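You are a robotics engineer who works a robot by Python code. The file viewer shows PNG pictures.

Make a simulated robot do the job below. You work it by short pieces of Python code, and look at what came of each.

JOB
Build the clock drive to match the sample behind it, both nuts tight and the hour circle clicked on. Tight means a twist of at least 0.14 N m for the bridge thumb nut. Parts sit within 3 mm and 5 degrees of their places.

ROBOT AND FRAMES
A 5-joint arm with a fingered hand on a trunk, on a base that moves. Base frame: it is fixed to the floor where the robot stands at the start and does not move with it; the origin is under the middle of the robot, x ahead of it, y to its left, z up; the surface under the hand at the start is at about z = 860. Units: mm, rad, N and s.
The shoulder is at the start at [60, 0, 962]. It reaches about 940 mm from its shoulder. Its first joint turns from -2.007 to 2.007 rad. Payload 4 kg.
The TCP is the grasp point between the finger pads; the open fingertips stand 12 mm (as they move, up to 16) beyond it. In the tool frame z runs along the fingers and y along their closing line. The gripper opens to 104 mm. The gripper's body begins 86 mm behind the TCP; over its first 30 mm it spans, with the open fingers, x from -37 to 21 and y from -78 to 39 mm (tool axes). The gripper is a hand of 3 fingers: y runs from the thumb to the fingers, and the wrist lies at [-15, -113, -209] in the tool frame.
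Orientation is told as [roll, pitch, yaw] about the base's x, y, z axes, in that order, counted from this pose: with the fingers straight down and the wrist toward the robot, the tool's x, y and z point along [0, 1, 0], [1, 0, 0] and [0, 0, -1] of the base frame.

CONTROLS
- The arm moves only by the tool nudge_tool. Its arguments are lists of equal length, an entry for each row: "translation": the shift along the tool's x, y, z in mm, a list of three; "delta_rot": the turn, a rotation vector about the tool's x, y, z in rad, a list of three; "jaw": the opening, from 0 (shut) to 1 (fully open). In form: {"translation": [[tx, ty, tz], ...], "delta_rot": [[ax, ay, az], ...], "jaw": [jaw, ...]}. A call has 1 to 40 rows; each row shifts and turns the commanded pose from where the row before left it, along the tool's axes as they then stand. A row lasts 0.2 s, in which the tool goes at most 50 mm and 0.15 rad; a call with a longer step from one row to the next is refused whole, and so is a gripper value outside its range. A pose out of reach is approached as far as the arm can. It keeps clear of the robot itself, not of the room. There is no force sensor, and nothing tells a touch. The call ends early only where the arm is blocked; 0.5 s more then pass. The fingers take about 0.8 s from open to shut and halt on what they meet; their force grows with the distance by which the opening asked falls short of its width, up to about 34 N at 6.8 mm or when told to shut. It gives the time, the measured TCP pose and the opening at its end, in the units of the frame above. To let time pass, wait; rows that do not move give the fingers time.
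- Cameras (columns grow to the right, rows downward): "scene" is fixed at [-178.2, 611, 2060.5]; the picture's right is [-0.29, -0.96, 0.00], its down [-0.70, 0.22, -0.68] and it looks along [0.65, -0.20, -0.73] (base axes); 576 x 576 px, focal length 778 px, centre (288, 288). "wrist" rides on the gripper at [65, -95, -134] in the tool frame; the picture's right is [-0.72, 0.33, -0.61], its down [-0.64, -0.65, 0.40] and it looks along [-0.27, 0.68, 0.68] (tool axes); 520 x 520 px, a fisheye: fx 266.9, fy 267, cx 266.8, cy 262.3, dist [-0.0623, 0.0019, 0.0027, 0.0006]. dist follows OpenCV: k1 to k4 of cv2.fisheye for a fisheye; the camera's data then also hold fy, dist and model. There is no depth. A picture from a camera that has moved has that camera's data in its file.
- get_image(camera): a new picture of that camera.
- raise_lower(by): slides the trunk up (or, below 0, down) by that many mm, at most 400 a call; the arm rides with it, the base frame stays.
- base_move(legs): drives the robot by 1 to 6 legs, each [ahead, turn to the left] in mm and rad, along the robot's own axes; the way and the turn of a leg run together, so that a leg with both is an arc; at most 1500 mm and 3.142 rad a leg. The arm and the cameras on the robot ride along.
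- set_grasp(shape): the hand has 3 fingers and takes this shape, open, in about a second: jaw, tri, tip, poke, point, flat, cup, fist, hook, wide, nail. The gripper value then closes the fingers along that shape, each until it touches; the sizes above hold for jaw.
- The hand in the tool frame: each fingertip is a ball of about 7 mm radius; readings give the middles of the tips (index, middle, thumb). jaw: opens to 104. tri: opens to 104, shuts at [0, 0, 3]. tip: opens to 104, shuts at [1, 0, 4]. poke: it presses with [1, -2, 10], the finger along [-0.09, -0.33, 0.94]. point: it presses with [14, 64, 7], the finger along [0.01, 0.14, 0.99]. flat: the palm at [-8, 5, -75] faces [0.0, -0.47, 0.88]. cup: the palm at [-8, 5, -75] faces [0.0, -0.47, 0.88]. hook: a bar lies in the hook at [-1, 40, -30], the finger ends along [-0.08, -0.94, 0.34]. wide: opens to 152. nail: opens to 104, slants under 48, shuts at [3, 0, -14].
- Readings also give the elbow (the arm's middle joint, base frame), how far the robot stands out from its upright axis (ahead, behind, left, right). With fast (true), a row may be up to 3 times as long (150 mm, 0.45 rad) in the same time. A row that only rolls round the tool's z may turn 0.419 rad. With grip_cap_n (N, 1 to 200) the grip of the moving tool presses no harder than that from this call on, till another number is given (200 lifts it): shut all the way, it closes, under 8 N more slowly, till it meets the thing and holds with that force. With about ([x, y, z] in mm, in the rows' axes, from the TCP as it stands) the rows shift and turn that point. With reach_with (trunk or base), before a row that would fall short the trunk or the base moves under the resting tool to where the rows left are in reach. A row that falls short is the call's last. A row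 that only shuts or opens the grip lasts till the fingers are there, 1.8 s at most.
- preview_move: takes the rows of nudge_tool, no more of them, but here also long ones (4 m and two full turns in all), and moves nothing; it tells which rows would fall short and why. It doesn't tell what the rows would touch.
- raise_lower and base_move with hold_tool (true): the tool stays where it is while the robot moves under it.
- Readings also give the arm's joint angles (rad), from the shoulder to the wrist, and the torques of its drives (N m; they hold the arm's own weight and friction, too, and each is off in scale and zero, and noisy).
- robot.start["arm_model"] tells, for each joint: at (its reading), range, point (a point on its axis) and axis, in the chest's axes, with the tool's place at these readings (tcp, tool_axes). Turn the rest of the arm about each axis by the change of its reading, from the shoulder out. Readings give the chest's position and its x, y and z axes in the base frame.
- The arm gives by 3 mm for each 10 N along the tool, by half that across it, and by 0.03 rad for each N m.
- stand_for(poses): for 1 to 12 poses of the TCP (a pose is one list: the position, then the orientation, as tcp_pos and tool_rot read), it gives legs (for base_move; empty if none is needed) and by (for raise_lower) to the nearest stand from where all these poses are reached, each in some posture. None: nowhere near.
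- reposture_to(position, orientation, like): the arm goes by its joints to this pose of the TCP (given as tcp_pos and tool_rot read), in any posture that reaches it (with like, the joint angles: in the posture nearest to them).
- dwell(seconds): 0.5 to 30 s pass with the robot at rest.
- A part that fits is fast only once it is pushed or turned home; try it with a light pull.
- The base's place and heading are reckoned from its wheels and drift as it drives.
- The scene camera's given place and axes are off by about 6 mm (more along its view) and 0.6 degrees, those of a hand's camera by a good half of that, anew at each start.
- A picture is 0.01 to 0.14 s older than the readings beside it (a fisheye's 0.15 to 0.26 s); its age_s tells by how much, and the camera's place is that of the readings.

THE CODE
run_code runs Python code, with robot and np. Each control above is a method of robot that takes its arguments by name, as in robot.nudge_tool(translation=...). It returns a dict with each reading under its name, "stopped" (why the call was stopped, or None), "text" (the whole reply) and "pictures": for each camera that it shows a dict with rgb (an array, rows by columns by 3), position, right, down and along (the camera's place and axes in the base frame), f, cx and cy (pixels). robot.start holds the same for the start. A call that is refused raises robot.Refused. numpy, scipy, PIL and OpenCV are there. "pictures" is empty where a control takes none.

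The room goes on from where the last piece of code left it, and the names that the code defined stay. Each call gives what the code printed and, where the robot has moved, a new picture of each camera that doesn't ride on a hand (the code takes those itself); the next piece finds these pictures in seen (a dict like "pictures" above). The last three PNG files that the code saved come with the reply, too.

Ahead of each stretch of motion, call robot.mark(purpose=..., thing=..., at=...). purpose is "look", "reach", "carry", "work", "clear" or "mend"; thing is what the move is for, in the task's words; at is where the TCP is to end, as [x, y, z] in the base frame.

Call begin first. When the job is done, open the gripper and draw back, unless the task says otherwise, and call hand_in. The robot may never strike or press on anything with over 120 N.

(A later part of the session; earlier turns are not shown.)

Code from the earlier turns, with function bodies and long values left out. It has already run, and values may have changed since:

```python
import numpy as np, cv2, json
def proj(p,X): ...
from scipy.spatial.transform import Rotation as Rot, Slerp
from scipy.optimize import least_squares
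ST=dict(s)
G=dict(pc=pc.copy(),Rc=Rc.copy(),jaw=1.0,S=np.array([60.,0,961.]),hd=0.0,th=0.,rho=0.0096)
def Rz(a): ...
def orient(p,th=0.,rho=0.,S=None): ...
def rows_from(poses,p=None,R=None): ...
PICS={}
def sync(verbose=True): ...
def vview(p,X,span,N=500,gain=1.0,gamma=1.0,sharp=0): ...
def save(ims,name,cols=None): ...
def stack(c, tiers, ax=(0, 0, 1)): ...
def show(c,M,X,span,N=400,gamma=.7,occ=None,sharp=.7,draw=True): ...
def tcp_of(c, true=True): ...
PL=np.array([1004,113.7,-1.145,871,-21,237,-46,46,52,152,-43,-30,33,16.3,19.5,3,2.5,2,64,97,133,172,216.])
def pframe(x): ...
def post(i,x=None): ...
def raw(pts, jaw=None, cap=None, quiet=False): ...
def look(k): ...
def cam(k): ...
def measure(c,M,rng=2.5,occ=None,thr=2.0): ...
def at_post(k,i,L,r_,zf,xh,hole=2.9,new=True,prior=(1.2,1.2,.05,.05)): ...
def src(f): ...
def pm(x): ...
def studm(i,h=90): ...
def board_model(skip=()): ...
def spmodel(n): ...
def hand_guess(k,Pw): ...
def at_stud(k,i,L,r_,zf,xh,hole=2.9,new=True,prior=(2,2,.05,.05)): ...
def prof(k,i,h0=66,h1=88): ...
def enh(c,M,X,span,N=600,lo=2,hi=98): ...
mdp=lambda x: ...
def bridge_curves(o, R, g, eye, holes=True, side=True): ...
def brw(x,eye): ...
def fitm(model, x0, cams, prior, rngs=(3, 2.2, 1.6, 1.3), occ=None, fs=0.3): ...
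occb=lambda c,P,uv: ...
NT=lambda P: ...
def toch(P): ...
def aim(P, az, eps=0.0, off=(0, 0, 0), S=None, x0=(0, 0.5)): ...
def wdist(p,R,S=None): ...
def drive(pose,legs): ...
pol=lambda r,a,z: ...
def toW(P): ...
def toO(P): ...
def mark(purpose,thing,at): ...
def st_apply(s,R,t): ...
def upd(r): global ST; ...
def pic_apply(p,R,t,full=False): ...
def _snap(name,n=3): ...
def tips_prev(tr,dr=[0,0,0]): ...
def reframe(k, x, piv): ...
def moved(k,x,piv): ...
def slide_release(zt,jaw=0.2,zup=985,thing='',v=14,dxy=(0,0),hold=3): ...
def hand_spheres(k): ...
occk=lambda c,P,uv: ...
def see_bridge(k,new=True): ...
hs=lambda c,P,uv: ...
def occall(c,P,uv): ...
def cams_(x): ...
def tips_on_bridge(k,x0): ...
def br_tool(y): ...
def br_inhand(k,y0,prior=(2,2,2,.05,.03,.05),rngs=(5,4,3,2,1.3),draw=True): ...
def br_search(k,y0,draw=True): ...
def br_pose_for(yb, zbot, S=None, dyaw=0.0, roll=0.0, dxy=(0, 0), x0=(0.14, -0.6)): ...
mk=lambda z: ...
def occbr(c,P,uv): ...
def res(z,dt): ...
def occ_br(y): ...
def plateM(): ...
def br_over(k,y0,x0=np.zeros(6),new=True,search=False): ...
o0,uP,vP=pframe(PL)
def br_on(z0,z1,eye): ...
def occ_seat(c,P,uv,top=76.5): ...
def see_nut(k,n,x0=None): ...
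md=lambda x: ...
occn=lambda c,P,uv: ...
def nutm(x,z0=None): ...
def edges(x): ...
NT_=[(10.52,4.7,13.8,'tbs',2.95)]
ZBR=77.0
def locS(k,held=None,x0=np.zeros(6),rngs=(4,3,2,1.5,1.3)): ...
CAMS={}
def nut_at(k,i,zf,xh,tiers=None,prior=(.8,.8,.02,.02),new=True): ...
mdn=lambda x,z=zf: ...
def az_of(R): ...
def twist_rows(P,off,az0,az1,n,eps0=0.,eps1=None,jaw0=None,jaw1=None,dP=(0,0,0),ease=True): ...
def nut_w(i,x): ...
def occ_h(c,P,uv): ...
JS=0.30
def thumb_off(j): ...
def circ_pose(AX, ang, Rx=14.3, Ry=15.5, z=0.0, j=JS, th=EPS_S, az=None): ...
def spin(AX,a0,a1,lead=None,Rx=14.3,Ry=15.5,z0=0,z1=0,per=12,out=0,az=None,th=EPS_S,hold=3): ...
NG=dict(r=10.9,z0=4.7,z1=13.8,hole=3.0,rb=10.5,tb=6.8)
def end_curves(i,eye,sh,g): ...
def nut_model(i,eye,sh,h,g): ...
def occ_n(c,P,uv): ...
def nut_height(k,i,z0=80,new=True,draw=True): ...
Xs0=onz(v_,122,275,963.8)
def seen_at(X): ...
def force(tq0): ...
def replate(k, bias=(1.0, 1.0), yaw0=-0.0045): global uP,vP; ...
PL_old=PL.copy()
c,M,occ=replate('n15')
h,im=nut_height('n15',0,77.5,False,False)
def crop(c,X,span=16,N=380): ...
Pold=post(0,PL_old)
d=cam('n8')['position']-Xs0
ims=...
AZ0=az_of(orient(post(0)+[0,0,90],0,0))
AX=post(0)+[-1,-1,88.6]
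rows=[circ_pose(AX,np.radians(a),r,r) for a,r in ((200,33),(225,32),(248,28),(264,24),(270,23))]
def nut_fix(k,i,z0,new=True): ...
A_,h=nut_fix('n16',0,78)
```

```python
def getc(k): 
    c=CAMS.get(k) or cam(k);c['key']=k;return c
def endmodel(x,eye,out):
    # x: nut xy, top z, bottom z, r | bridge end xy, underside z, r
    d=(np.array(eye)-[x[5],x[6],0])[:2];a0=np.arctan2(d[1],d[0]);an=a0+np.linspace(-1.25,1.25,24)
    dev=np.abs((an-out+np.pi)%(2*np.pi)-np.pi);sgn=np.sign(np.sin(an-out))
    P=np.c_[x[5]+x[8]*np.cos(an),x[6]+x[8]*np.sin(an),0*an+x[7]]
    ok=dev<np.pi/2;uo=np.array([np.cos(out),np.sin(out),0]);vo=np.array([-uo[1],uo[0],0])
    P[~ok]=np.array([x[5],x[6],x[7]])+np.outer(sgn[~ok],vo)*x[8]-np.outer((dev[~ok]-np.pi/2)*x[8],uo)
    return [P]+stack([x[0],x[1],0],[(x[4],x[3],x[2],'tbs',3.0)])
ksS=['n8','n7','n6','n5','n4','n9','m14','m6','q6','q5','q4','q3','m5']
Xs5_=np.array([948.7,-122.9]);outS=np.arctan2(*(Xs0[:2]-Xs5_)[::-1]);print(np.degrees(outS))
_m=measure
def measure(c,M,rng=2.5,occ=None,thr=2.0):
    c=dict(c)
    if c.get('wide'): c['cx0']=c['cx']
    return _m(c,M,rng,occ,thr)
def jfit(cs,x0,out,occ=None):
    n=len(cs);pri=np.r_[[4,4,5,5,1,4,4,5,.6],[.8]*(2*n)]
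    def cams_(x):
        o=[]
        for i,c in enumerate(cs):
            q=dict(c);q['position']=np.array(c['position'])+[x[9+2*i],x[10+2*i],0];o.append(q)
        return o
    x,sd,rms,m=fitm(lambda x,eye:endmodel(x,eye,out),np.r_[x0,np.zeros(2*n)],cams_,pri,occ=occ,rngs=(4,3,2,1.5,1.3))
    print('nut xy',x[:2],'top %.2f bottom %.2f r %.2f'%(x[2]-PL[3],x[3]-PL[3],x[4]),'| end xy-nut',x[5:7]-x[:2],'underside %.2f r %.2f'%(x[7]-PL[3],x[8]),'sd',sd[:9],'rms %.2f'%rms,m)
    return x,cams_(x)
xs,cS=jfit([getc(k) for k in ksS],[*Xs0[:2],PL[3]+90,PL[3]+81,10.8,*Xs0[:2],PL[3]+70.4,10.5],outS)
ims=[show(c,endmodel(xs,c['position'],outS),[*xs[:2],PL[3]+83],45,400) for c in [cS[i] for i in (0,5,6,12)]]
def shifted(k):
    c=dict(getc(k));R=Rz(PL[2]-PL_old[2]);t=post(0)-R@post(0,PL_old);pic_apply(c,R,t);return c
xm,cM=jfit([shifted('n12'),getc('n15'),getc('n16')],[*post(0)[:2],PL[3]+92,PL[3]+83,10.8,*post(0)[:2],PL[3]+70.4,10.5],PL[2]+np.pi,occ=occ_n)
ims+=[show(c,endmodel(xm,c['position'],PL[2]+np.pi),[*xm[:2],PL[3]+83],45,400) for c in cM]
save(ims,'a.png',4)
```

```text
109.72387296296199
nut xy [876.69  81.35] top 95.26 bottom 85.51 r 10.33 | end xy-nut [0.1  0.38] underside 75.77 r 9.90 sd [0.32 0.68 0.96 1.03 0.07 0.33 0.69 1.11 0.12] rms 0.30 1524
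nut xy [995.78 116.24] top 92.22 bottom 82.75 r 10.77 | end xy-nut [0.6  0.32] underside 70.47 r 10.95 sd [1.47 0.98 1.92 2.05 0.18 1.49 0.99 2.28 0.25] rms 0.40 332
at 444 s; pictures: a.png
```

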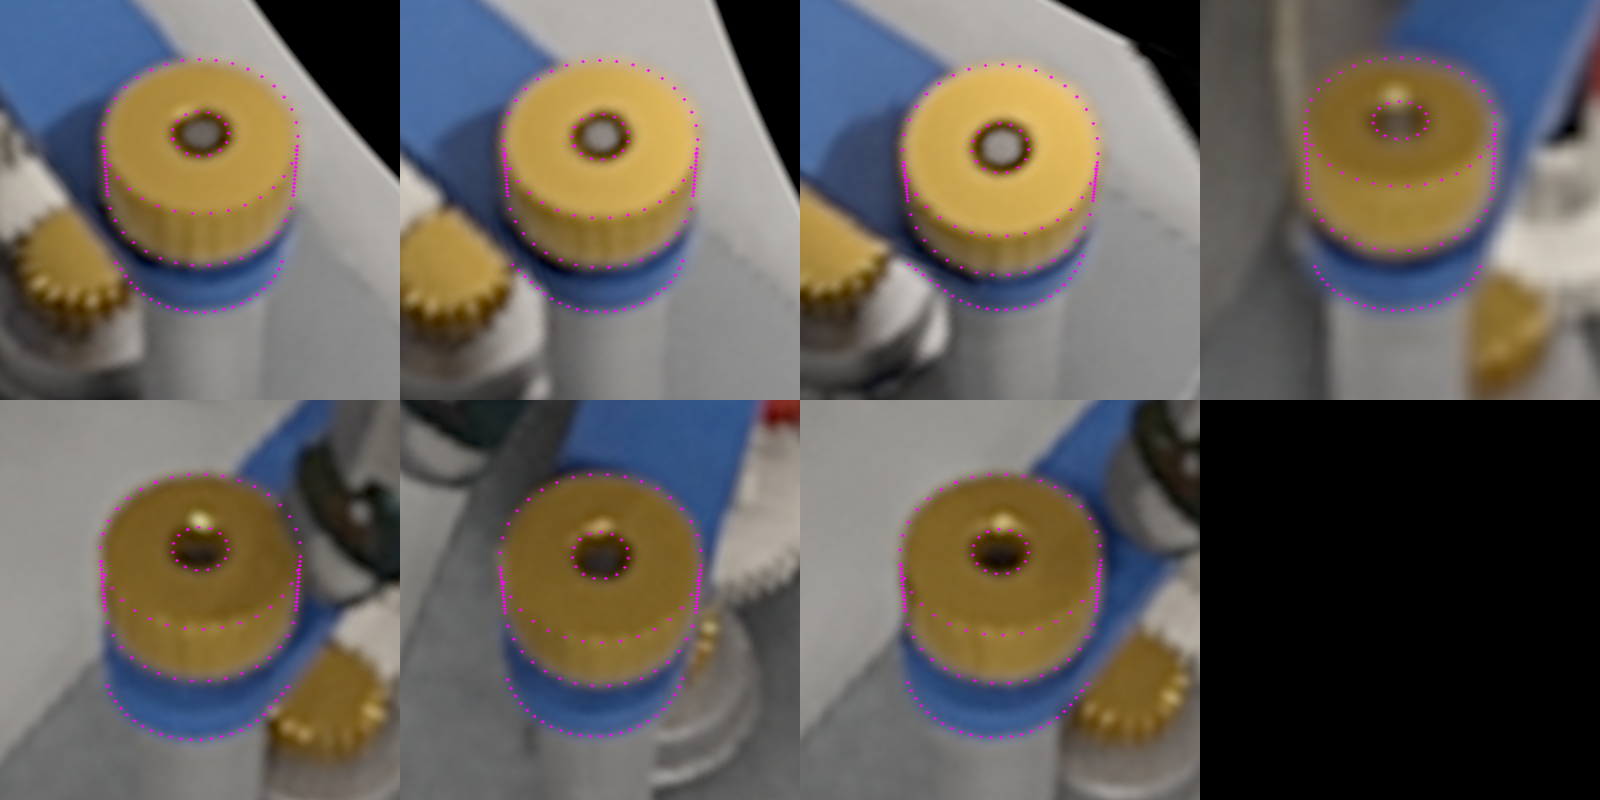

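```python
AXc=A_.copy();AXc[2]=PL[3]+87.8     # nut's axis in the commanded frame, at grip height
OFFN=np.array([-2.8,1.8,3.5])
def npose(psi,off=OFFN,jaw=JS,dz=0.,eps=0.,x0=None):
    p,th,rho,R=aim(AXc+[0,0,dz],AZ0+np.radians(psi),eps,off,x0=x0 or (0.05,-np.radians(psi)*1.25));return [*p,th,rho,jaw]
tb=thumb_off(JS);rows=[]
for s in np.linspace(0,1,8)[1:]:
    b=np.radians(96.5*s);R_=23+1.8*s;rows.append(npose(28*(3*s*s-2*s**3)*.5+14*s,tb+[R_*np.cos(b),R_*np.sin(b),.5],dz=1.0*(1-s),eps=.08*(1-s)))
mark('work','thumb nut on the near stud',rows[-1][:3])
raw(rows+[rows[-1]]*3);print(ST['fingertips'])
look('n17');c,M,occ=locS('n17');h,im=nut_height('n17',0,78,False,False)
def nut_in_tool(k,i,h):
    c=CAMS[k];x,sd,rms,n=fitm(lambda x,eye:nut_model(i,eye,x[:2],x[2],NG),[0,0,h],[c],[1,1,4],occ=occ_n,rngs=(2,1.5,1.3))
    tp,tR=tcp_of(c);e=tR.T@(post(i)+[x[0],x[1],x[2]+9.2]-tp);print('nut middle in tool',e);return e
e=nut_in_tool('n17',0,h)
save([show(c,M,post(0)+[0,0,65],190,600,occ=occ),im],'a.png')
```

```text
t 446.3 tcp [989.33, 118.29, 962.4] err [-0.7  0.8 -1.4] rot err [ 0.  1. -1.] w 30.6 chest z 1135.2 tq [0.98, -23.12, -0.21, -6.56, -0.11, -0.8, -0.01]
[[5.8, 23.1, 3.9], [-11.4, 22.0, 4.9], [-0.4, -24.2, 2.7]]
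n17 plate fit [ 1.38  0.96 -1.05] [-5.85  2.39 -5.44] rms 0.38 305 true-cmd [ 1.68  0.67 -0.95]
n17 nut foot over plate 78.40 shift [ 0.52 -0.22] sd [0.18 0.11 0.18] rms 0.45 89
nut middle in tool [-3.26  3.39  2.95]
at 446 s; pictures: scene, a.png
```

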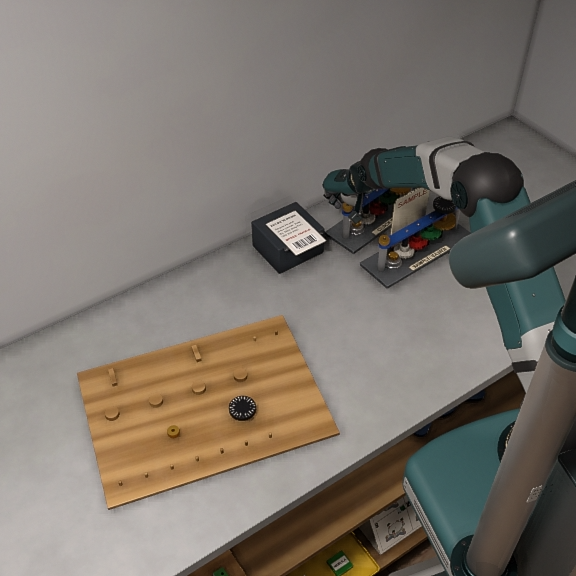

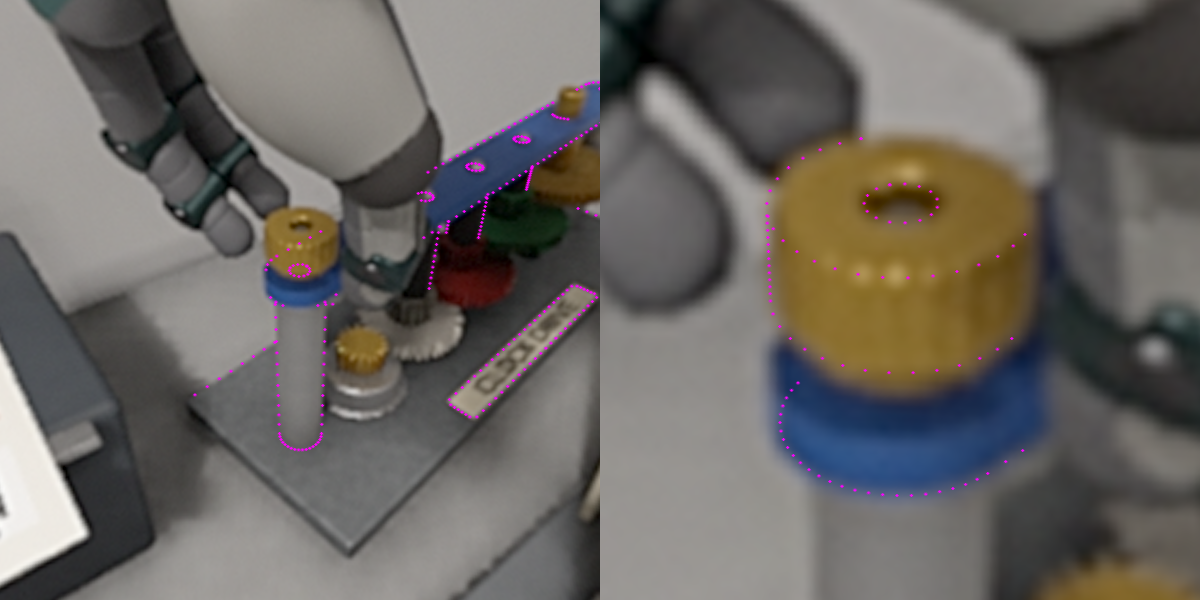

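```python
AXc=AXc+G['Rc']@np.array([-0.2,0.9,0]);OFFN=np.array([-3.0,1.8,3.5]);AXc[2]=PL[3]+87.8
def info(tag): print(tag,'tips',ST['fingertips'],'tq',ST['joint torques'],'err',(np.array(ST['tcp_pos'])-G['pc']).round(1))
raw([npose(28,OFFN,.25)],quiet=True)
raw([npose(28,OFFN,.08)],cap=9,quiet=True);info('closed')
raw([npose(p,OFFN,.08) for p in (25,19,12.5,6)],quiet=True);info('+6')
raw([npose(p,OFFN,.08) for p in (0,-6,-12,-16)],quiet=True);info('-16')
raw([npose(-16,OFFN,.08)]*3,quiet=True);info('rest')
look('n18');c,M,occ=locS('n18');h,im=nut_height('n18',0,78,False,False);e=nut_in_tool('n18',0,h)
save([show(c,M,post(0)+[0,0,65],190,600,occ=occ),im],'a.png')
```

```text
closed tips [[6.7, 14.7, 2.5], [-10.8, 16.8, 3.6], [0.9, -14.7, 1.4]] tq [1.31, -23.78, -0.24, -6.68, -0.11, -1.18, -0.1] err [-1.5 -0.4 -0.9]
+6 tips [[5.7, 14.0, 4.4], [-11.8, 14.8, 3.2], [0.3, -14.3, 2.6]] tq [2.28, -24.45, -0.17, -6.72, -0.11, -1.11, -0.07] err [-1.   0.2 -0.1]
-16 tips [[5.7, 14.0, 4.4], [-11.8, 14.8, 3.2], [0.4, -15.0, 2.7]] tq [2.56, -25.11, -0.21, -7.46, -0.1, -1.57, 0.0] err [-1.4 -0.1 -1.1]
rest tips [[5.7, 14.0, 4.4], [-11.8, 14.8, 3.2], [0.4, -15.0, 2.7]] tq [2.9, -25.14, -0.42, -7.5, -0.06, -1.48, -0.05] err [-1.4 -0.2 -1.1]
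n18 plate fit [ 1.97  0.87 -0.04] [-3.29  2.56 -2.29] rms 0.36 97 true-cmd [ 1.63  1.85 -0.39]
n18 nut foot over plate 80.53 shift [-1.75  0.3 ] sd [0.32 0.16 0.49] rms 0.35 48
nut middle in tool [-3.26  0.24  1.07]
at 451 s; pictures: scene, a.png
```

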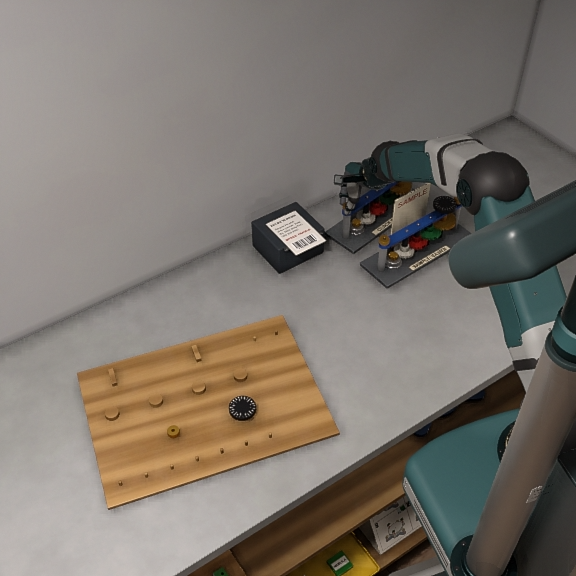

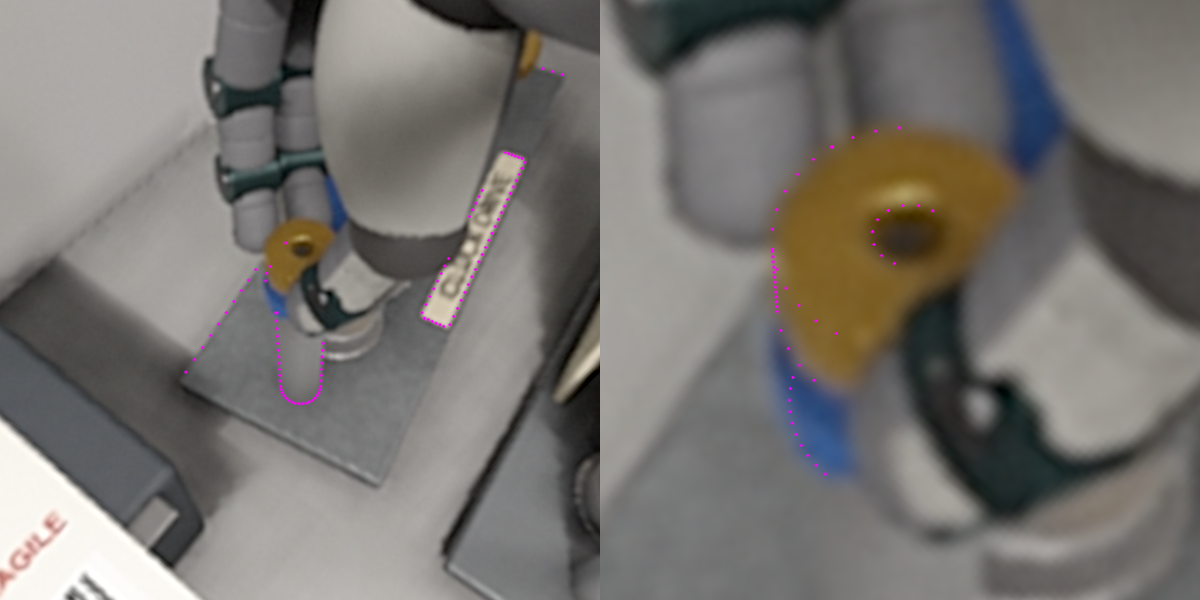

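```python
PA,PB=33.,-20.
def spose(psi,jaw,eps=0.):
    s=np.clip((28-psi)/44,0,1);r=npose(psi,OFFN,jaw,eps=eps);ey=np.array([np.cos(AZ0),np.sin(AZ0),0]);ex=np.array([-ey[1],ey[0],0])
    r[:3]=np.array(r[:3])+ex*(CX[0]+CX[1]*s)+ey*(CY[0]+CY[1]*s);return r
CX=[0.4,1.2];CY=[-0.5,-0.5]
def psis(a,b,step=.142):
    # even steps of the hand's turn, gentle at both ends
    ps=np.linspace(a,b,40);Rs=[orient(np.array(r[:3]),r[3],r[4]) for r in (npose(p) for p in ps)]
    u=np.r_[0,np.cumsum([Rot.from_matrix(A.T@B).magnitude() for A,B in zip(Rs[:-1],Rs[1:])])];n=int(np.ceil(u[-1]/step+.6))
    w=np.ones(n);w[0]=w[-1]=.7;return np.interp(np.cumsum(w)/w.sum()*u[-1],u,ps)
JO,JC=0.27,0.08
def back(a,b,eps=0.): return [spose(a,JO,eps)]+[spose(p,JO,eps) for p in psis(a,b)]
def fore(a,b,eps=0.): return [spose(a,JC,eps)]+[spose(p,JC,eps) for p in psis(a,b)]
raw(back(-16,PA),quiet=True)
for i in range(4):
    raw(fore(PA,PB),quiet=True);info('end')
    raw(back(PB,PA if i<3 else 28),quiet=True)
raw([spose(28,JO)]*2,quiet=True)
look('n19');c,M,occ=locS('n19');h,im=nut_height('n19',0,78,False,False);e=nut_in_tool('n19',0,h)
save([nut_height('n17',0,78,False,False)[1],im],'a.png')
```

```text
end tips [[5.8, 13.9, 3.9], [-10.6, 16.6, 4.1], [1.0, -13.4, 1.6]] tq [1.46, -23.15, -0.35, -5.69, -0.1, -0.53, -0.1] err [ 0.3 -1.  -1.3]
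end tips [[6.3, 14.4, 3.3], [-10.8, 16.4, 4.1], [1.1, -14.5, 1.6]] tq [0.53, -23.12, -0.26, -5.68, -0.12, -0.59, -0.05] err [ 0.3  0.7 -0.9]
end tips [[7.2, 13.8, 3.2], [-11.4, 15.1, 4.2], [-0.1, -15.0, 1.6]] tq [-0.19, -22.72, -0.31, -5.49, -0.09, -0.28, 0.04] err [-0.6 -0.5 -0.6]
end tips [[5.7, 11.5, 3.7], [-12.3, 16.2, 3.9], [0.8, -14.0, 1.3]] tq [1.93, -22.99, -0.17, -4.23, -0.09, 0.14, -0.12] err [ 0.3  1.1 -0.4]
n19 plate fit [ 1.03  0.73 -0.62] [-5.66  2.8  -3.77] rms 0.40 307 true-cmd [ 0.6   0.45 -0.45]
n19 nut foot over plate 78.05 shift [ 0.52 -0.23] sd [0.21 0.11 0.24] rms 0.45 83
nut middle in tool [-3.89  3.72  3.94]
n17 nut foot over plate 78.40 shift [ 0.52 -0.22] sd [0.18 0.11 0.18] rms 0.45 89
at 477 s; pictures: scene, a.png
```

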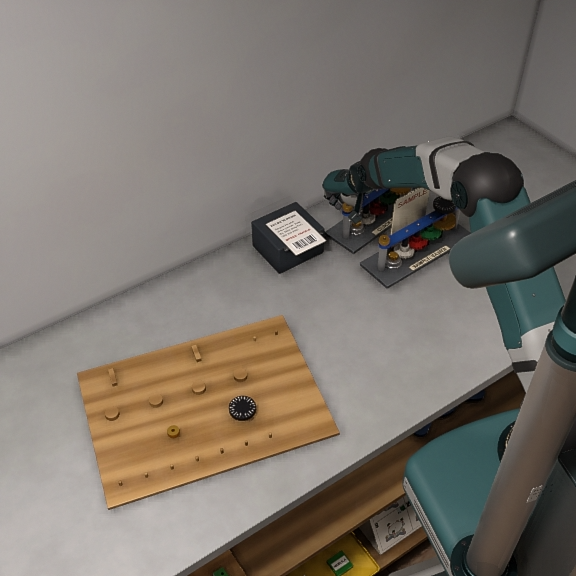

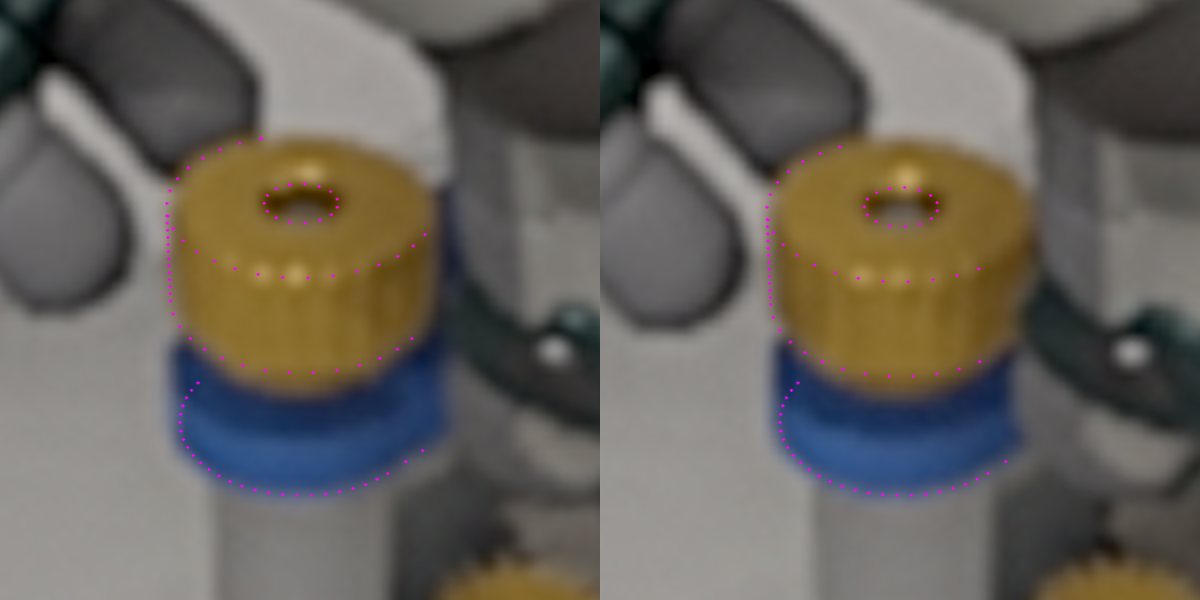

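```python
from scipy.ndimage import map_coordinates
def patch(c,P): 
    uv=proj(c,P);f=c['f32'];return np.stack([map_coordinates(f[...,j],[uv[:,1],uv[:,0]],order=3) for j in range(3)],1)
def reg_pts(c,i,h):
    d=(c['position']-post(i))[:2];a0=np.arctan2(d[1],d[0]);e1=np.array([np.cos(a0),np.sin(a0),0]);e2=np.array([-e1[1],e1[0],0])
    g=lambda a,b,n,m:[x.ravel() for x in np.meshgrid(np.linspace(*a,n),np.linspace(*b,m))]
    an,z=g((-1.2,.5),(h+2.0,h+7.0),24,12);N1=post(i)+10.8*(np.outer(np.cos(an),e1)+np.outer(np.sin(an),e2))+np.outer(z,[0,0,1])
    an,r=g((np.pi-.6,np.pi+1.3),(8.5,13),24,10);N2=post(i)+r[:,None]*(np.outer(np.cos(an),e1)+np.outer(np.sin(an),e2))+[0,0,h+13.8]
    an,z=g((-1.2,.6),(ZBR-9.5,ZBR-4),24,12);B=post(i)+10.8*(np.outer(np.cos(an),e1)+np.outer(np.sin(an),e2))+np.outer(z,[0,0,1])
    an,r=g((-2.0,-1.2),(8.5,13),8,10);B2=post(i)+r[:,None]*(np.outer(np.cos(an),e1)+np.outer(np.sin(an),e2))+[0,0,ZBR-4]
    return N1,N2,np.vstack([B,B2]),e2
def drop(ka,kb,i,h=78.2):
    ca,cb=CAMS[ka],CAMS[kb];N1,N2,B,e2=reg_pts(ca,i,h);out=[]
    for P in (N1,N2,B):
        A=patch(ca,P)
        def res(x):
            Q=patch(cb,P+e2*x[0]+[0,0,x[1]]);return (Q*x[2]-A).ravel()
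        r=least_squares(res,[0,0,1.],loss='soft_l1',f_scale=4,diff_step=None,x_scale=[1,1,.1]);out.append(r.x[:2])
    out=np.array(out);print(ka,kb,'shift (side, z): nut bottom',out[0],'nut top',out[1],'bridge',out[2],'=> drop',out[2,1]-out[0,1],out[2,1]-out[1,1])
drop('n17','n19',0)
CAMS['n11s']=shifted('n11');CAMS['n12s']=shifted('n12');CAMS['n10s']=shifted('n10')
drop('n11s','n12s',0);drop('n12s','n16',0);drop('n10s','n11s',0,79.5)
save([crop(CAMS[k],post(0)+[0,0,85],30,700) for k in ('n17','n19')],'a.png')
```

```text
n17 n19 shift (side, z): nut bottom [-0.04 -0.18] nut top [ 0.05 -0.21] bridge [0.02 0.12] => drop 0.29537144925948017 0.3225542752721288
n11s n12s shift (side, z): nut bottom [ 0.19 -0.44] nut top [ 0.46 -0.52] bridge [ 0.16 -0.16] => drop 0.2824385674329254 0.357000027506422
n12s n16 shift (side, z): nut bottom [ 0.1  -0.02] nut top [ 0.29 -0.01] bridge [-0.    0.01] => drop 0.02797289110622231 0.022818754681654424
n10s n11s shift (side, z): nut bottom [-0.01 -0.3 ] nut top [-0.06 -1.33] bridge [-0.09 -0.  ] => drop 0.2994988734337214 1.3297860197582059
at 477 s; pictures: a.png
```

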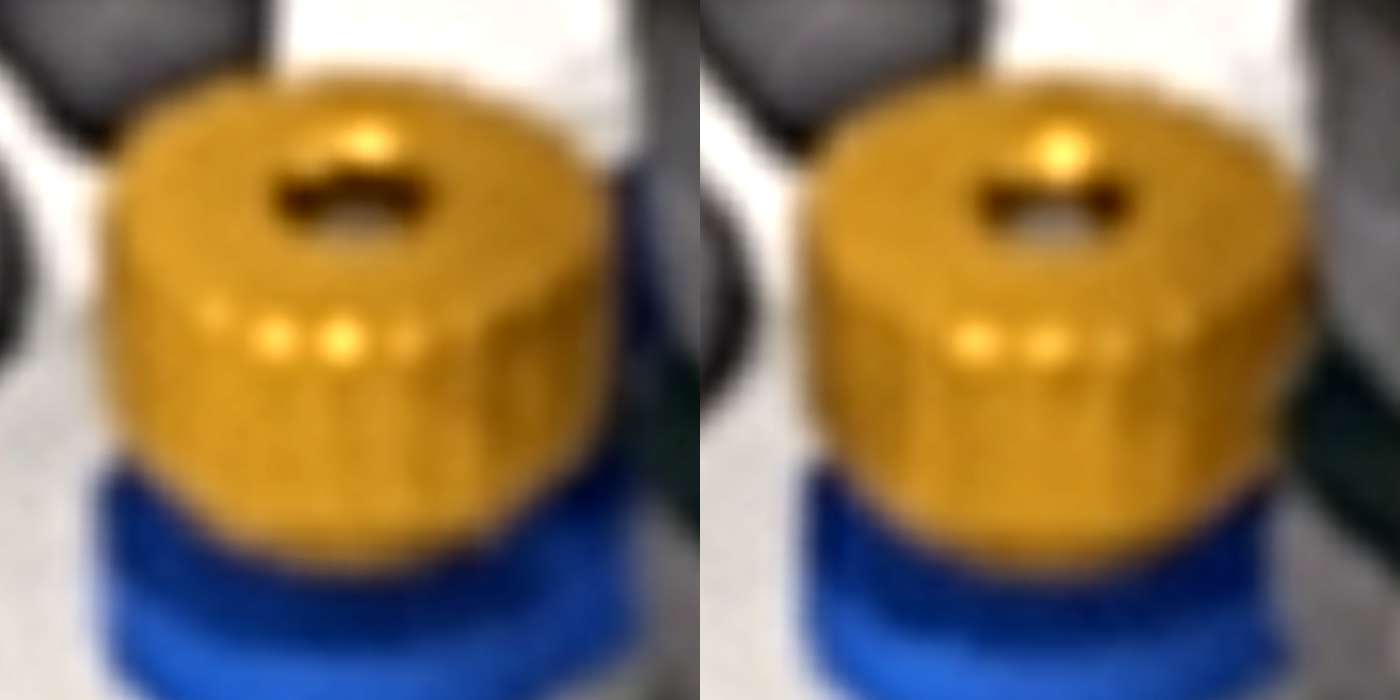

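```python
def knurl(k,i,h,zs=(6.5,12.5),lim=(-1.0,.35)):
    c=CAMS[k];x,sd,rms,n=fitm(lambda x,eye:stack(post(i)+[x[0],x[1],h],[(10.8,4.7,13.8,'tbs',3.0)]),[0,0],[c],[1.5,1.5],occ=occ_n,rngs=(3,2,1.5,1.3))
    o=post(i)+[x[0],x[1],h];d=(c['position']-o)[:2];a0=np.arctan2(d[1],d[0]);an=a0+np.linspace(*lim,140);out=[];rowsI=[]
    for z0,z1 in (zs,(13.0,13.8)):
        I=np.mean([patch(c,o+np.c_[10.7*np.cos(an),10.7*np.sin(an),0*an+z]).mean(1) for z in np.linspace(z0,z1,7)],0)
        I=I-np.polyval(np.polyfit(an-a0,I,4),an-a0);w=np.hanning(len(an));F=(w*I*np.exp(-24j*an)).sum()/w.sum();out+=[(-np.degrees(np.angle(F))/24)%15,abs(F)]
    print(k,'knurl phase side %.1f (amp %.2f) rim %.1f (amp %.2f)'%tuple(out),'view az %.1f'%np.degrees(a0),'centre',x);return out
knurl('n17',0,78.35);knurl('n19',0,78.05)
CY=[-0.3,0.0];CX=[0.3,0.8]
raw([spose(28,JC)]+[spose(28,JC)]*2,quiet=True);info('closed');look('o0');locS('o0');knurl('o0',0,78.05)
for j,p in enumerate((23.5,19,14.5,10)):
    raw([spose(p,JC)]*4,quiet=True);info(str(p));k='o%d'%(j+1);look(k);locS(k);knurl(k,0,78.05)
save([crop(CAMS[k],post(0)+[0,0,85],36,380) for k in ('o0','o1','o2','o3','o4')],'a.png')
```

```text
n17 knurl phase side 3.9 (amp 0.17) rim 9.5 (amp 2.84) view az 161.8 centre [ 0.53 -0.24]
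n19 knurl phase side 13.6 (amp 0.24) rim 9.6 (amp 1.59) view az 161.7 centre [ 0.31 -0.19]
closed tips [[6.7, 14.8, 4.5], [-10.4, 16.8, 4.9], [0.7, -14.5, 3.1]] tq [1.11, -24.06, -0.15, -6.48, -0.1, -0.93, -0.1] err [-1.2  0.3 -0.2]
o0 plate fit [ 1.4   1.03 -0.53] [-6.21  1.62 -0.55] rms 0.40 314 true-cmd [ 0.9   1.43 -0.85]
o0 knurl phase side 12.8 (amp 0.11) rim 10.3 (amp 1.21) view az 161.3 centre [-0.17  0.  ]
23.5 tips [[7.0, 14.4, 4.0], [-10.4, 16.8, 4.9], [0.7, -14.5, 3.1]] tq [1.62, -23.26, -0.36, -6.0, -0.09, -0.73, -0.05] err [-1.3  0.4 -0.4]
o1 plate fit [ 1.57  1.13 -1.16] [-6.92  1.25 -4.76] rms 0.38 296 true-cmd [ 1.31  1.44 -1.03]
o1 knurl phase side 7.8 (amp 0.04) rim 8.7 (amp 2.05) view az 158.6 centre [ 0.11 -0.12]
19 tips [[6.8, 15.1, 4.5], [-10.9, 15.1, 2.6], [1.1, -15.1, 3.4]] tq [1.67, -23.5, -0.3, -5.83, -0.11, -0.66, -0.11] err [-1.3 -0.2 -0.7]
o2 plate fit [ 2.16  1.24 -1.02] [-7.83  0.44 -0.71] rms 0.40 275 true-cmd [ 1.52  0.99 -1.53]
o2 knurl phase side 4.7 (amp 0.20) rim 5.9 (amp 2.74) view az 156.0 centre [ 0.33 -0.27]
14.5 tips [[6.8, 15.1, 4.5], [-10.9, 15.1, 2.6], [1.1, -15.1, 3.4]] tq [1.69, -24.64, -0.05, -6.69, -0.1, -0.99, -0.1] err [-1.3  0.3 -1.4]
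o3 plate fit [ 2.28  0.8  -0.52] [-8.57  2.43 -1.09] rms 0.41 269 true-cmd [ 1.27  0.84 -1.13]
o3 knurl phase side 13.7 (amp 0.20) rim 2.1 (amp 2.18) view az 153.7 centre [-0.01 -0.24]
10 tips [[6.4, 14.8, 3.8], [-10.6, 15.8, 2.6], [1.1, -15.1, 3.4]] tq [1.01, -24.43, -0.31, -6.68, -0.11, -0.99, -0.1] err [-1.4  0.6 -2. ]
o4 plate fit [ 0.95  1.41 -1.84] [-8.19  1.18 -6.11] rms 0.38 250 true-cmd [ 1.3   1.13 -2.02]
o4 knurl phase side 0.4 (amp 0.25) rim 0.6 (amp 1.85) view az 151.7 centre [-0.23  0.41]
at 483 s; pictures: scene, a.png
```

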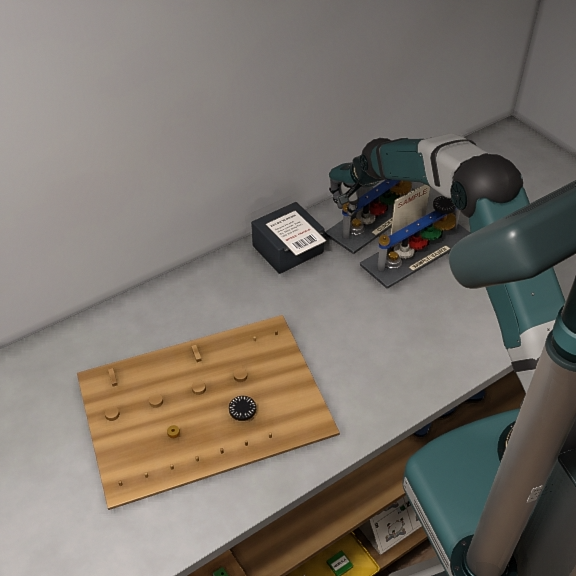

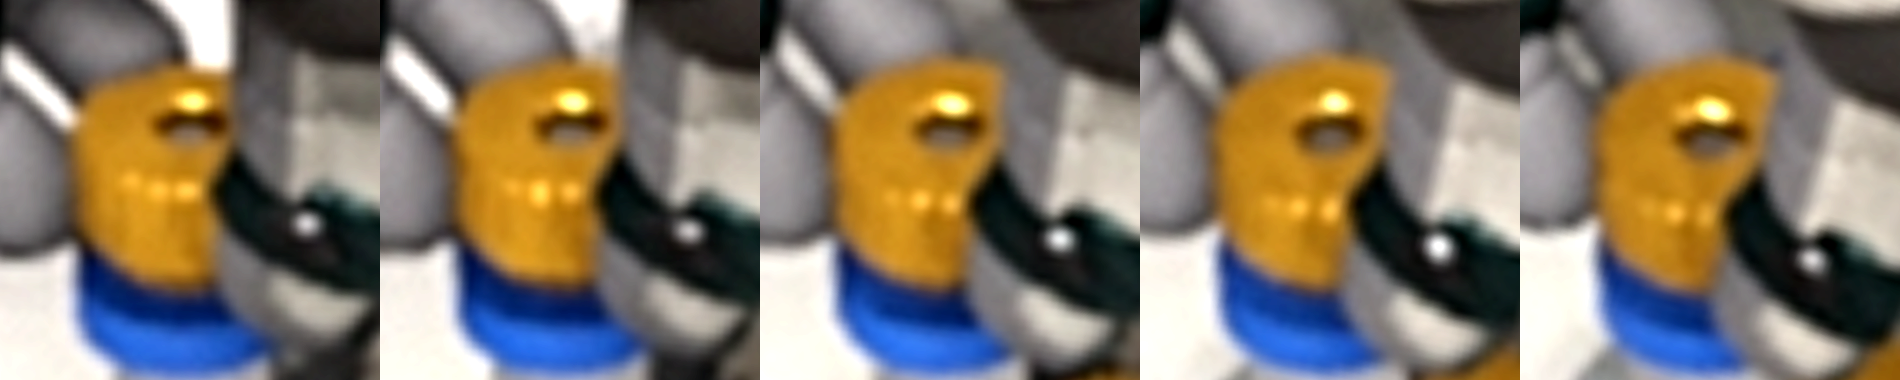

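```python
raw([spose(10,0.0)]*4,cap=22,quiet=True);info('cap22');look('o5');locS('o5');knurl('o5',0,78.0)
for j,p in enumerate((5.5,1,-3.5,-8)):
    raw([spose(p,0.0)]*4,quiet=True);info(str(p));k='o%d'%(j+6);look(k);locS(k);knurl(k,0,78.0,lim=(-1.1,.1))
save([crop(CAMS[k],post(0)+[0,0,85],36,380) for k in ('o5','o6','o7','o8','o9')],'a.png')
```

```text
cap22 tips [[6.9, 11.5, 3.3], [-12.0, 14.8, 3.5], [1.1, -13.1, 2.1]] tq [2.27, -25.05, -0.16, -7.38, -0.08, -1.33, -0.04] err [-0.7  1.2 -1.8]
o5 plate fit [ 0.79  1.19 -1.7 ] [-6.58  1.91 -5.3 ] rms 0.39 245 true-cmd [ 0.95  1.4  -2.32]
o5 knurl phase side 8.5 (amp 0.19) rim 12.7 (amp 0.92) view az 151.7 centre [-0.13  0.16]
5.5 tips [[6.4, 13.4, 3.1], [-12.3, 14.6, 2.5], [1.1, -13.1, 2.1]] tq [3.1, -24.41, -0.12, -6.63, -0.09, -1.12, -0.1] err [-0.9  1.5 -2.2]
o6 plate fit [ 2.11  1.75 -1.84] [-7.72  0.51 -1.51] rms 0.39 228 true-cmd [ 1.34  2.17 -2.56]
o6 knurl phase side 6.2 (amp 0.02) rim 1.3 (amp 0.48) view az 149.2 centre [0.13 0.3 ]
1 tips [[6.4, 13.4, 3.1], [-12.3, 14.6, 2.5], [1.1, -13.1, 2.1]] tq [3.45, -25.41, -0.23, -7.35, -0.11, -1.08, -0.15] err [-0.9  1.6 -2.2]
o7 plate fit [ 2.39  1.48 -1.65] [-7.91  0.22 -0.45] rms 0.39 190 true-cmd [ 1.2   1.96 -2.66]
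o7 knurl phase side 2.7 (amp 0.26) rim 0.2 (amp 0.39) view az 147.3 centre [ 0.05 -0.06]
-3.5 tips [[6.4, 13.4, 3.1], [-12.3, 14.6, 2.5], [1.1, -13.1, 2.1]] tq [4.05, -25.09, -0.09, -7.49, -0.08, -1.06, -0.13] err [-1.5  0.5 -2.1]
o8 plate fit [ 2.41  1.78 -0.59] [-3.79 -0.37  2.01] rms 0.30 141 true-cmd [ 1.41  2.39 -2.06]
o8 knurl phase side 11.6 (amp 0.14) rim 12.5 (amp 0.76) view az 145.9 centre [0.48 0.02]
-8 tips [[6.3, 11.5, 3.6], [-12.3, 14.6, 2.5], [0.5, -12.7, 1.7]] tq [4.38, -25.21, -0.33, -7.49, -0.1, -1.22, -0.13] err [-1.4  0.6 -2.2]
o9 plate fit [ 2.53  1.89 -1.14] [-4.1   0.91 -0.04] rms 0.32 102 true-cmd [ 1.31  2.5  -2.07]
o9 knurl phase side 10.1 (amp 0.22) rim 9.3 (amp 1.49) view az 144.7 centre [ 0.11 -0.18]
at 488 s; pictures: scene, a.png
```

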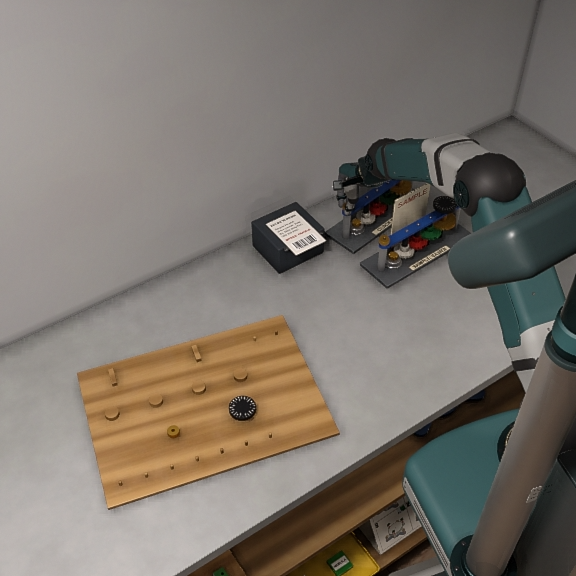

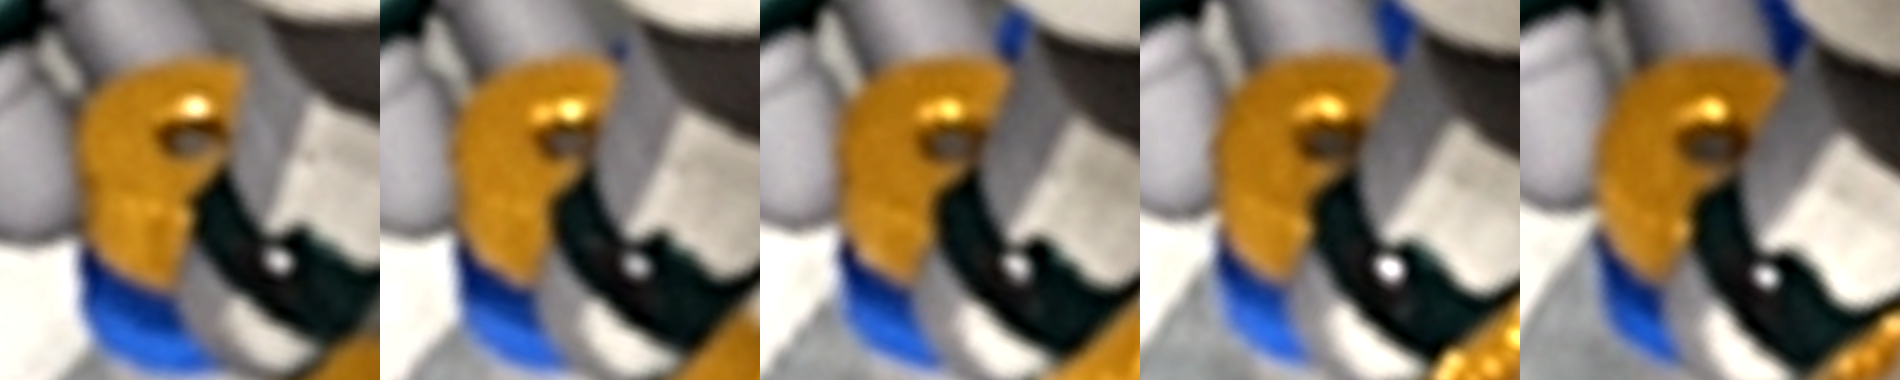

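```python
raw([spose(-8,JO)],cap=10,quiet=True)
rows=[npose(p,OFFN,j,dz=z) for p,j,z in ((-4,.35,4),(2,.5,11),(8,.62,17),(13,.7,20))]
raw(rows,quiet=True)
r=upd(robot.set_grasp(shape='tip'));G['jaw']=1.0
OFFN=np.array([0.4,1.7,3.5]);JO,JC=0.30,0.10;CX=[0,0];CY=[0,0];AXc[2]=PL[3]+88.3
rows=[npose(p,OFFN,j,dz=z) for p,j,z in ((17,.82,17),(21,.62,12),(25,.45,7),(28,.34,2.5),(28,JO,0),(28,JO,0),(28,JO,0),(28,JO,0))]
raw(rows);print(ST['fingertips'])
look('o10');c,M,occ=locS('o10');h,im=nut_height('o10',0,78,False,False);e=nut_in_tool('o10',0,h);drop('n19','o10',0);knurl('o10',0,h)
save([show(c,M,post(0)+[0,0,65],190,600,occ=occ),im],'a.png')
```

```text
t 493.3 tcp [992.54, 116.62, 964.9] err [-0.   1.2 -0.6] rot err [ 5. -3. -1.] w 30.0 chest z 1135.3 tq [0.72, -23.48, -0.3, -6.24, -0.11, -0.88, -0.03]
[[1.7, 22.4, 3.9], [-8.9, -3.8, -47.1], [-0.5, -24.4, 3.3]]
o10 plate fit [ 1.78  0.9  -0.47] [-7.24  5.11 -2.97] rms 0.39 300 true-cmd [ 1.8   2.04 -0.64]
o10 nut foot over plate 77.83 shift [ 0.62 -0.02] sd [0.18 0.11 0.16] rms 0.43 96
nut middle in tool [-0.33  1.67  4.48]
n19 o10 shift (side, z): nut bottom [-0.  -0.1] nut top [ 0.21 -0.05] bridge [ 0.02 -0.05] => drop 0.05167830820044929 -0.0005895628999231864
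o10 knurl phase side 0.4 (amp 0.13) rim 10.2 (amp 2.51) view az 161.8 centre [ 0.62 -0.11]
at 493 s; pictures: scene, a.png
```

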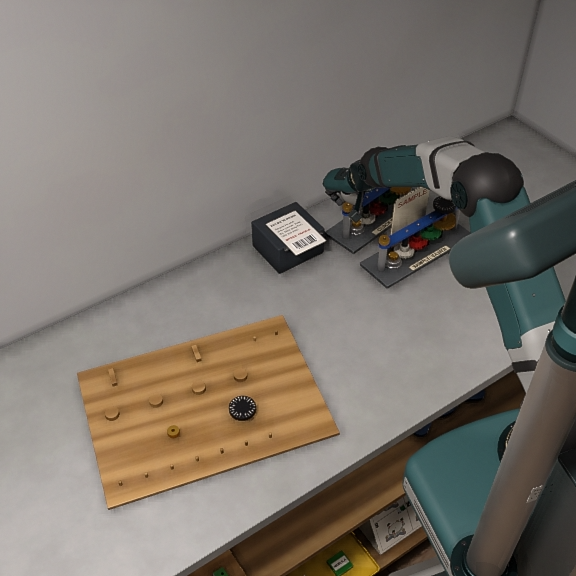

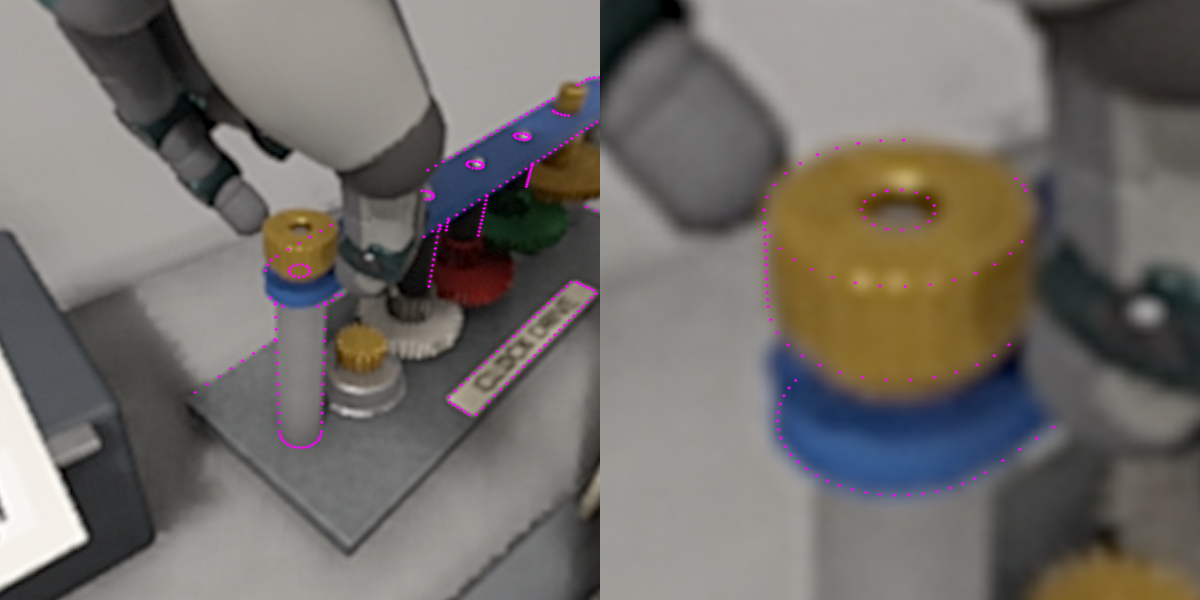

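```python
AXc=AXc+G['Rc']@np.array([-0.6,0,0.7])
def raw_fast(pts,cap=None):
    poses=[(np.array(x[:3],float),orient(np.array(x[:3],float),x[3],x[4])) for x in pts];T,D=rows_from(poses)
    kw=dict(grip_cap_n=cap) if cap else {}
    r=upd(robot.nudge_tool(translation=T,delta_rot=D,jaw=[float(x[5]) for x in pts],fast=True,**kw))
    G.update(pc=poses[-1][0].copy(),Rc=poses[-1][1].copy(),th=pts[-1][3],rho=pts[-1][4],jaw=float(pts[-1][5]))
    if r.get('stopped') or 'out of reach' in r['text']: print(r['text']);sync();raise RuntimeError('stopped')
    return r
def prev(pts):
    poses=[(np.array(x[:3],float),orient(np.array(x[:3],float),x[3],x[4])) for x in pts];T,D=rows_from(poses)
    print(robot.preview_move(translation=T,delta_rot=D,jaw=[float(x[5]) for x in pts])['text'].split('\n')[0])
PA,PB=41.,-39.
prev([spose(p,JO) for p in psis(28,PA)]+[spose(p,JO) for p in psis(PA,PB)])
def wind(a,b,eps=0.): raw_fast([spose(a,JO,eps)]+[spose(p,JO,eps) for p in psis(a,b,.27)])
def twist(a,b,eps=0.,cap=None,jc=None): raw([spose(a,JC if jc is None else jc,eps)]+[spose(p,JC if jc is None else jc,eps) for p in psis(a,b)],quiet=True,cap=cap);info('end')
raw([spose(p,JO) for p in psis(28,PA)],quiet=True);info('open at start')
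twist(PA,PB,cap=10)
look('o11');c,M,occ=locS('o11')
save([show(c,M,post(0)+[0,0,80],190,600,occ=occ),show(c,stack(post(0)+[0,0,78],NT_),post(0)+[0,0,85],55,600)],'a.png')
```

```text
every row is in reach
open at start tips [[0.3, 23.2, 4.2], [-8.9, -3.8, -47.1], [-0.5, -24.4, 3.3]] tq [0.51, -22.24, -0.28, -5.86, -0.1, -1.03, -0.02] err [-0.7  0.6 -1.5]
end tips [[0.6, 16.0, 3.6], [-9.1, -3.7, -58.0], [0.0, -15.5, 3.2]] tq [-0.53, -23.02, -0.28, -6.74, -0.12, -1.14, -0.05] err [-2.  -0.1 -1.2]
o11 plate fit [-4.78  9.74  1.41] [  0.35 -41.77  -0.02] rms 0.43 46 true-cmd [-5.65  3.19  2.12]
at 498 s; pictures: scene, a.png
```

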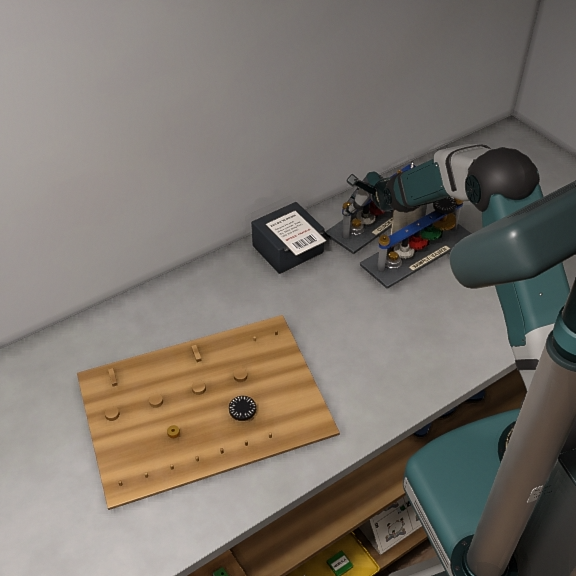

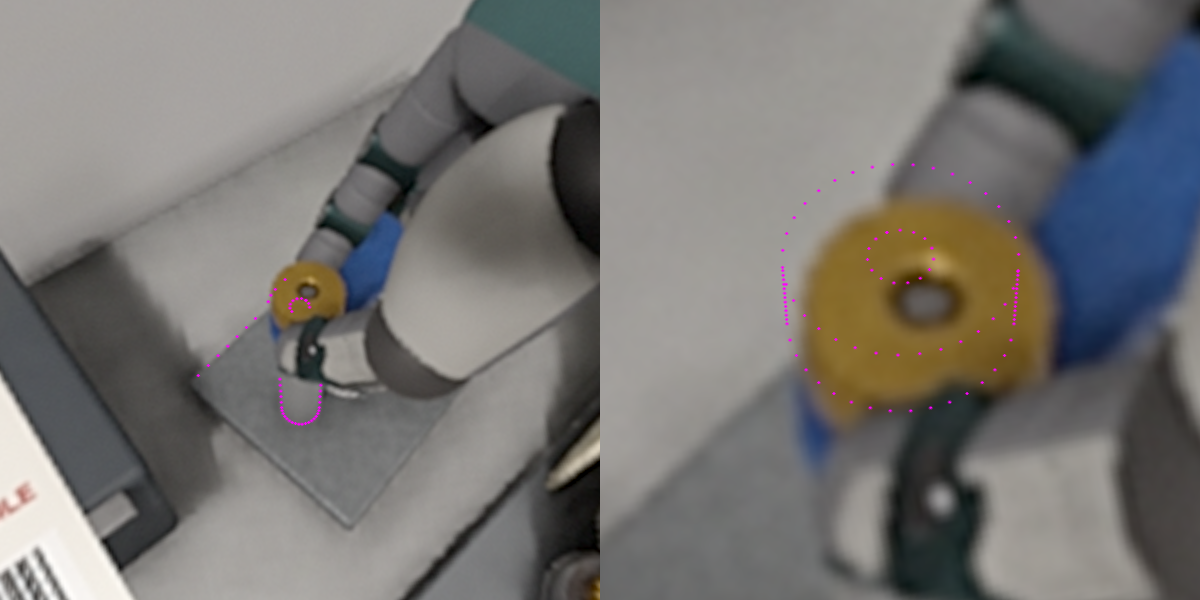

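```python
for i in range(2):
    wind(PB,PA);twist(PA,PB)
wind(PB,28);raw([spose(28,JO)]*2,quiet=True)
look('o12');c,M,occ=locS('o12');h,im=nut_height('o12',0,78,False,False);e=nut_in_tool('o12',0,h);drop('o10','o12',0)
save([nut_height('o10',0,78,False,False)[1],im],'a.png')
```

```text
end tips [[0.0, 15.9, 4.3], [-7.4, -2.3, -58.6], [-0.2, -15.5, 3.6]] tq [0.16, -22.42, -0.24, -6.36, -0.09, -1.09, -0.07] err [-1.7  0.  -1.9]
end tips [[0.0, 15.8, 4.0], [-8.8, -3.7, -59.4], [0.2, -15.5, 3.1]] tq [-1.7, -23.17, -0.2, -6.51, -0.11, -1.46, 0.07] err [-1.8 -0.5 -0.5]
o12 plate fit [ 0.84  1.58 -1.29] [-4.07  2.36 -4.39] rms 0.38 293 true-cmd [ 0.74  2.05 -0.79]
o12 nut foot over plate 77.18 shift [0.44 0.01] sd [0.15 0.09 0.14] rms 0.40 118
nut middle in tool [0.07 2.43 4.41]
o10 o12 shift (side, z): nut bottom [-0.15 -0.21] nut top [ 0.07 -0.55] bridge [ 0.   -0.14] => drop 0.06562233448068108 0.40479944368781495
o10 nut foot over plate 77.83 shift [ 0.62 -0.02] sd [0.18 0.11 0.16] rms 0.43 96
at 516 s; pictures: scene, a.png
```

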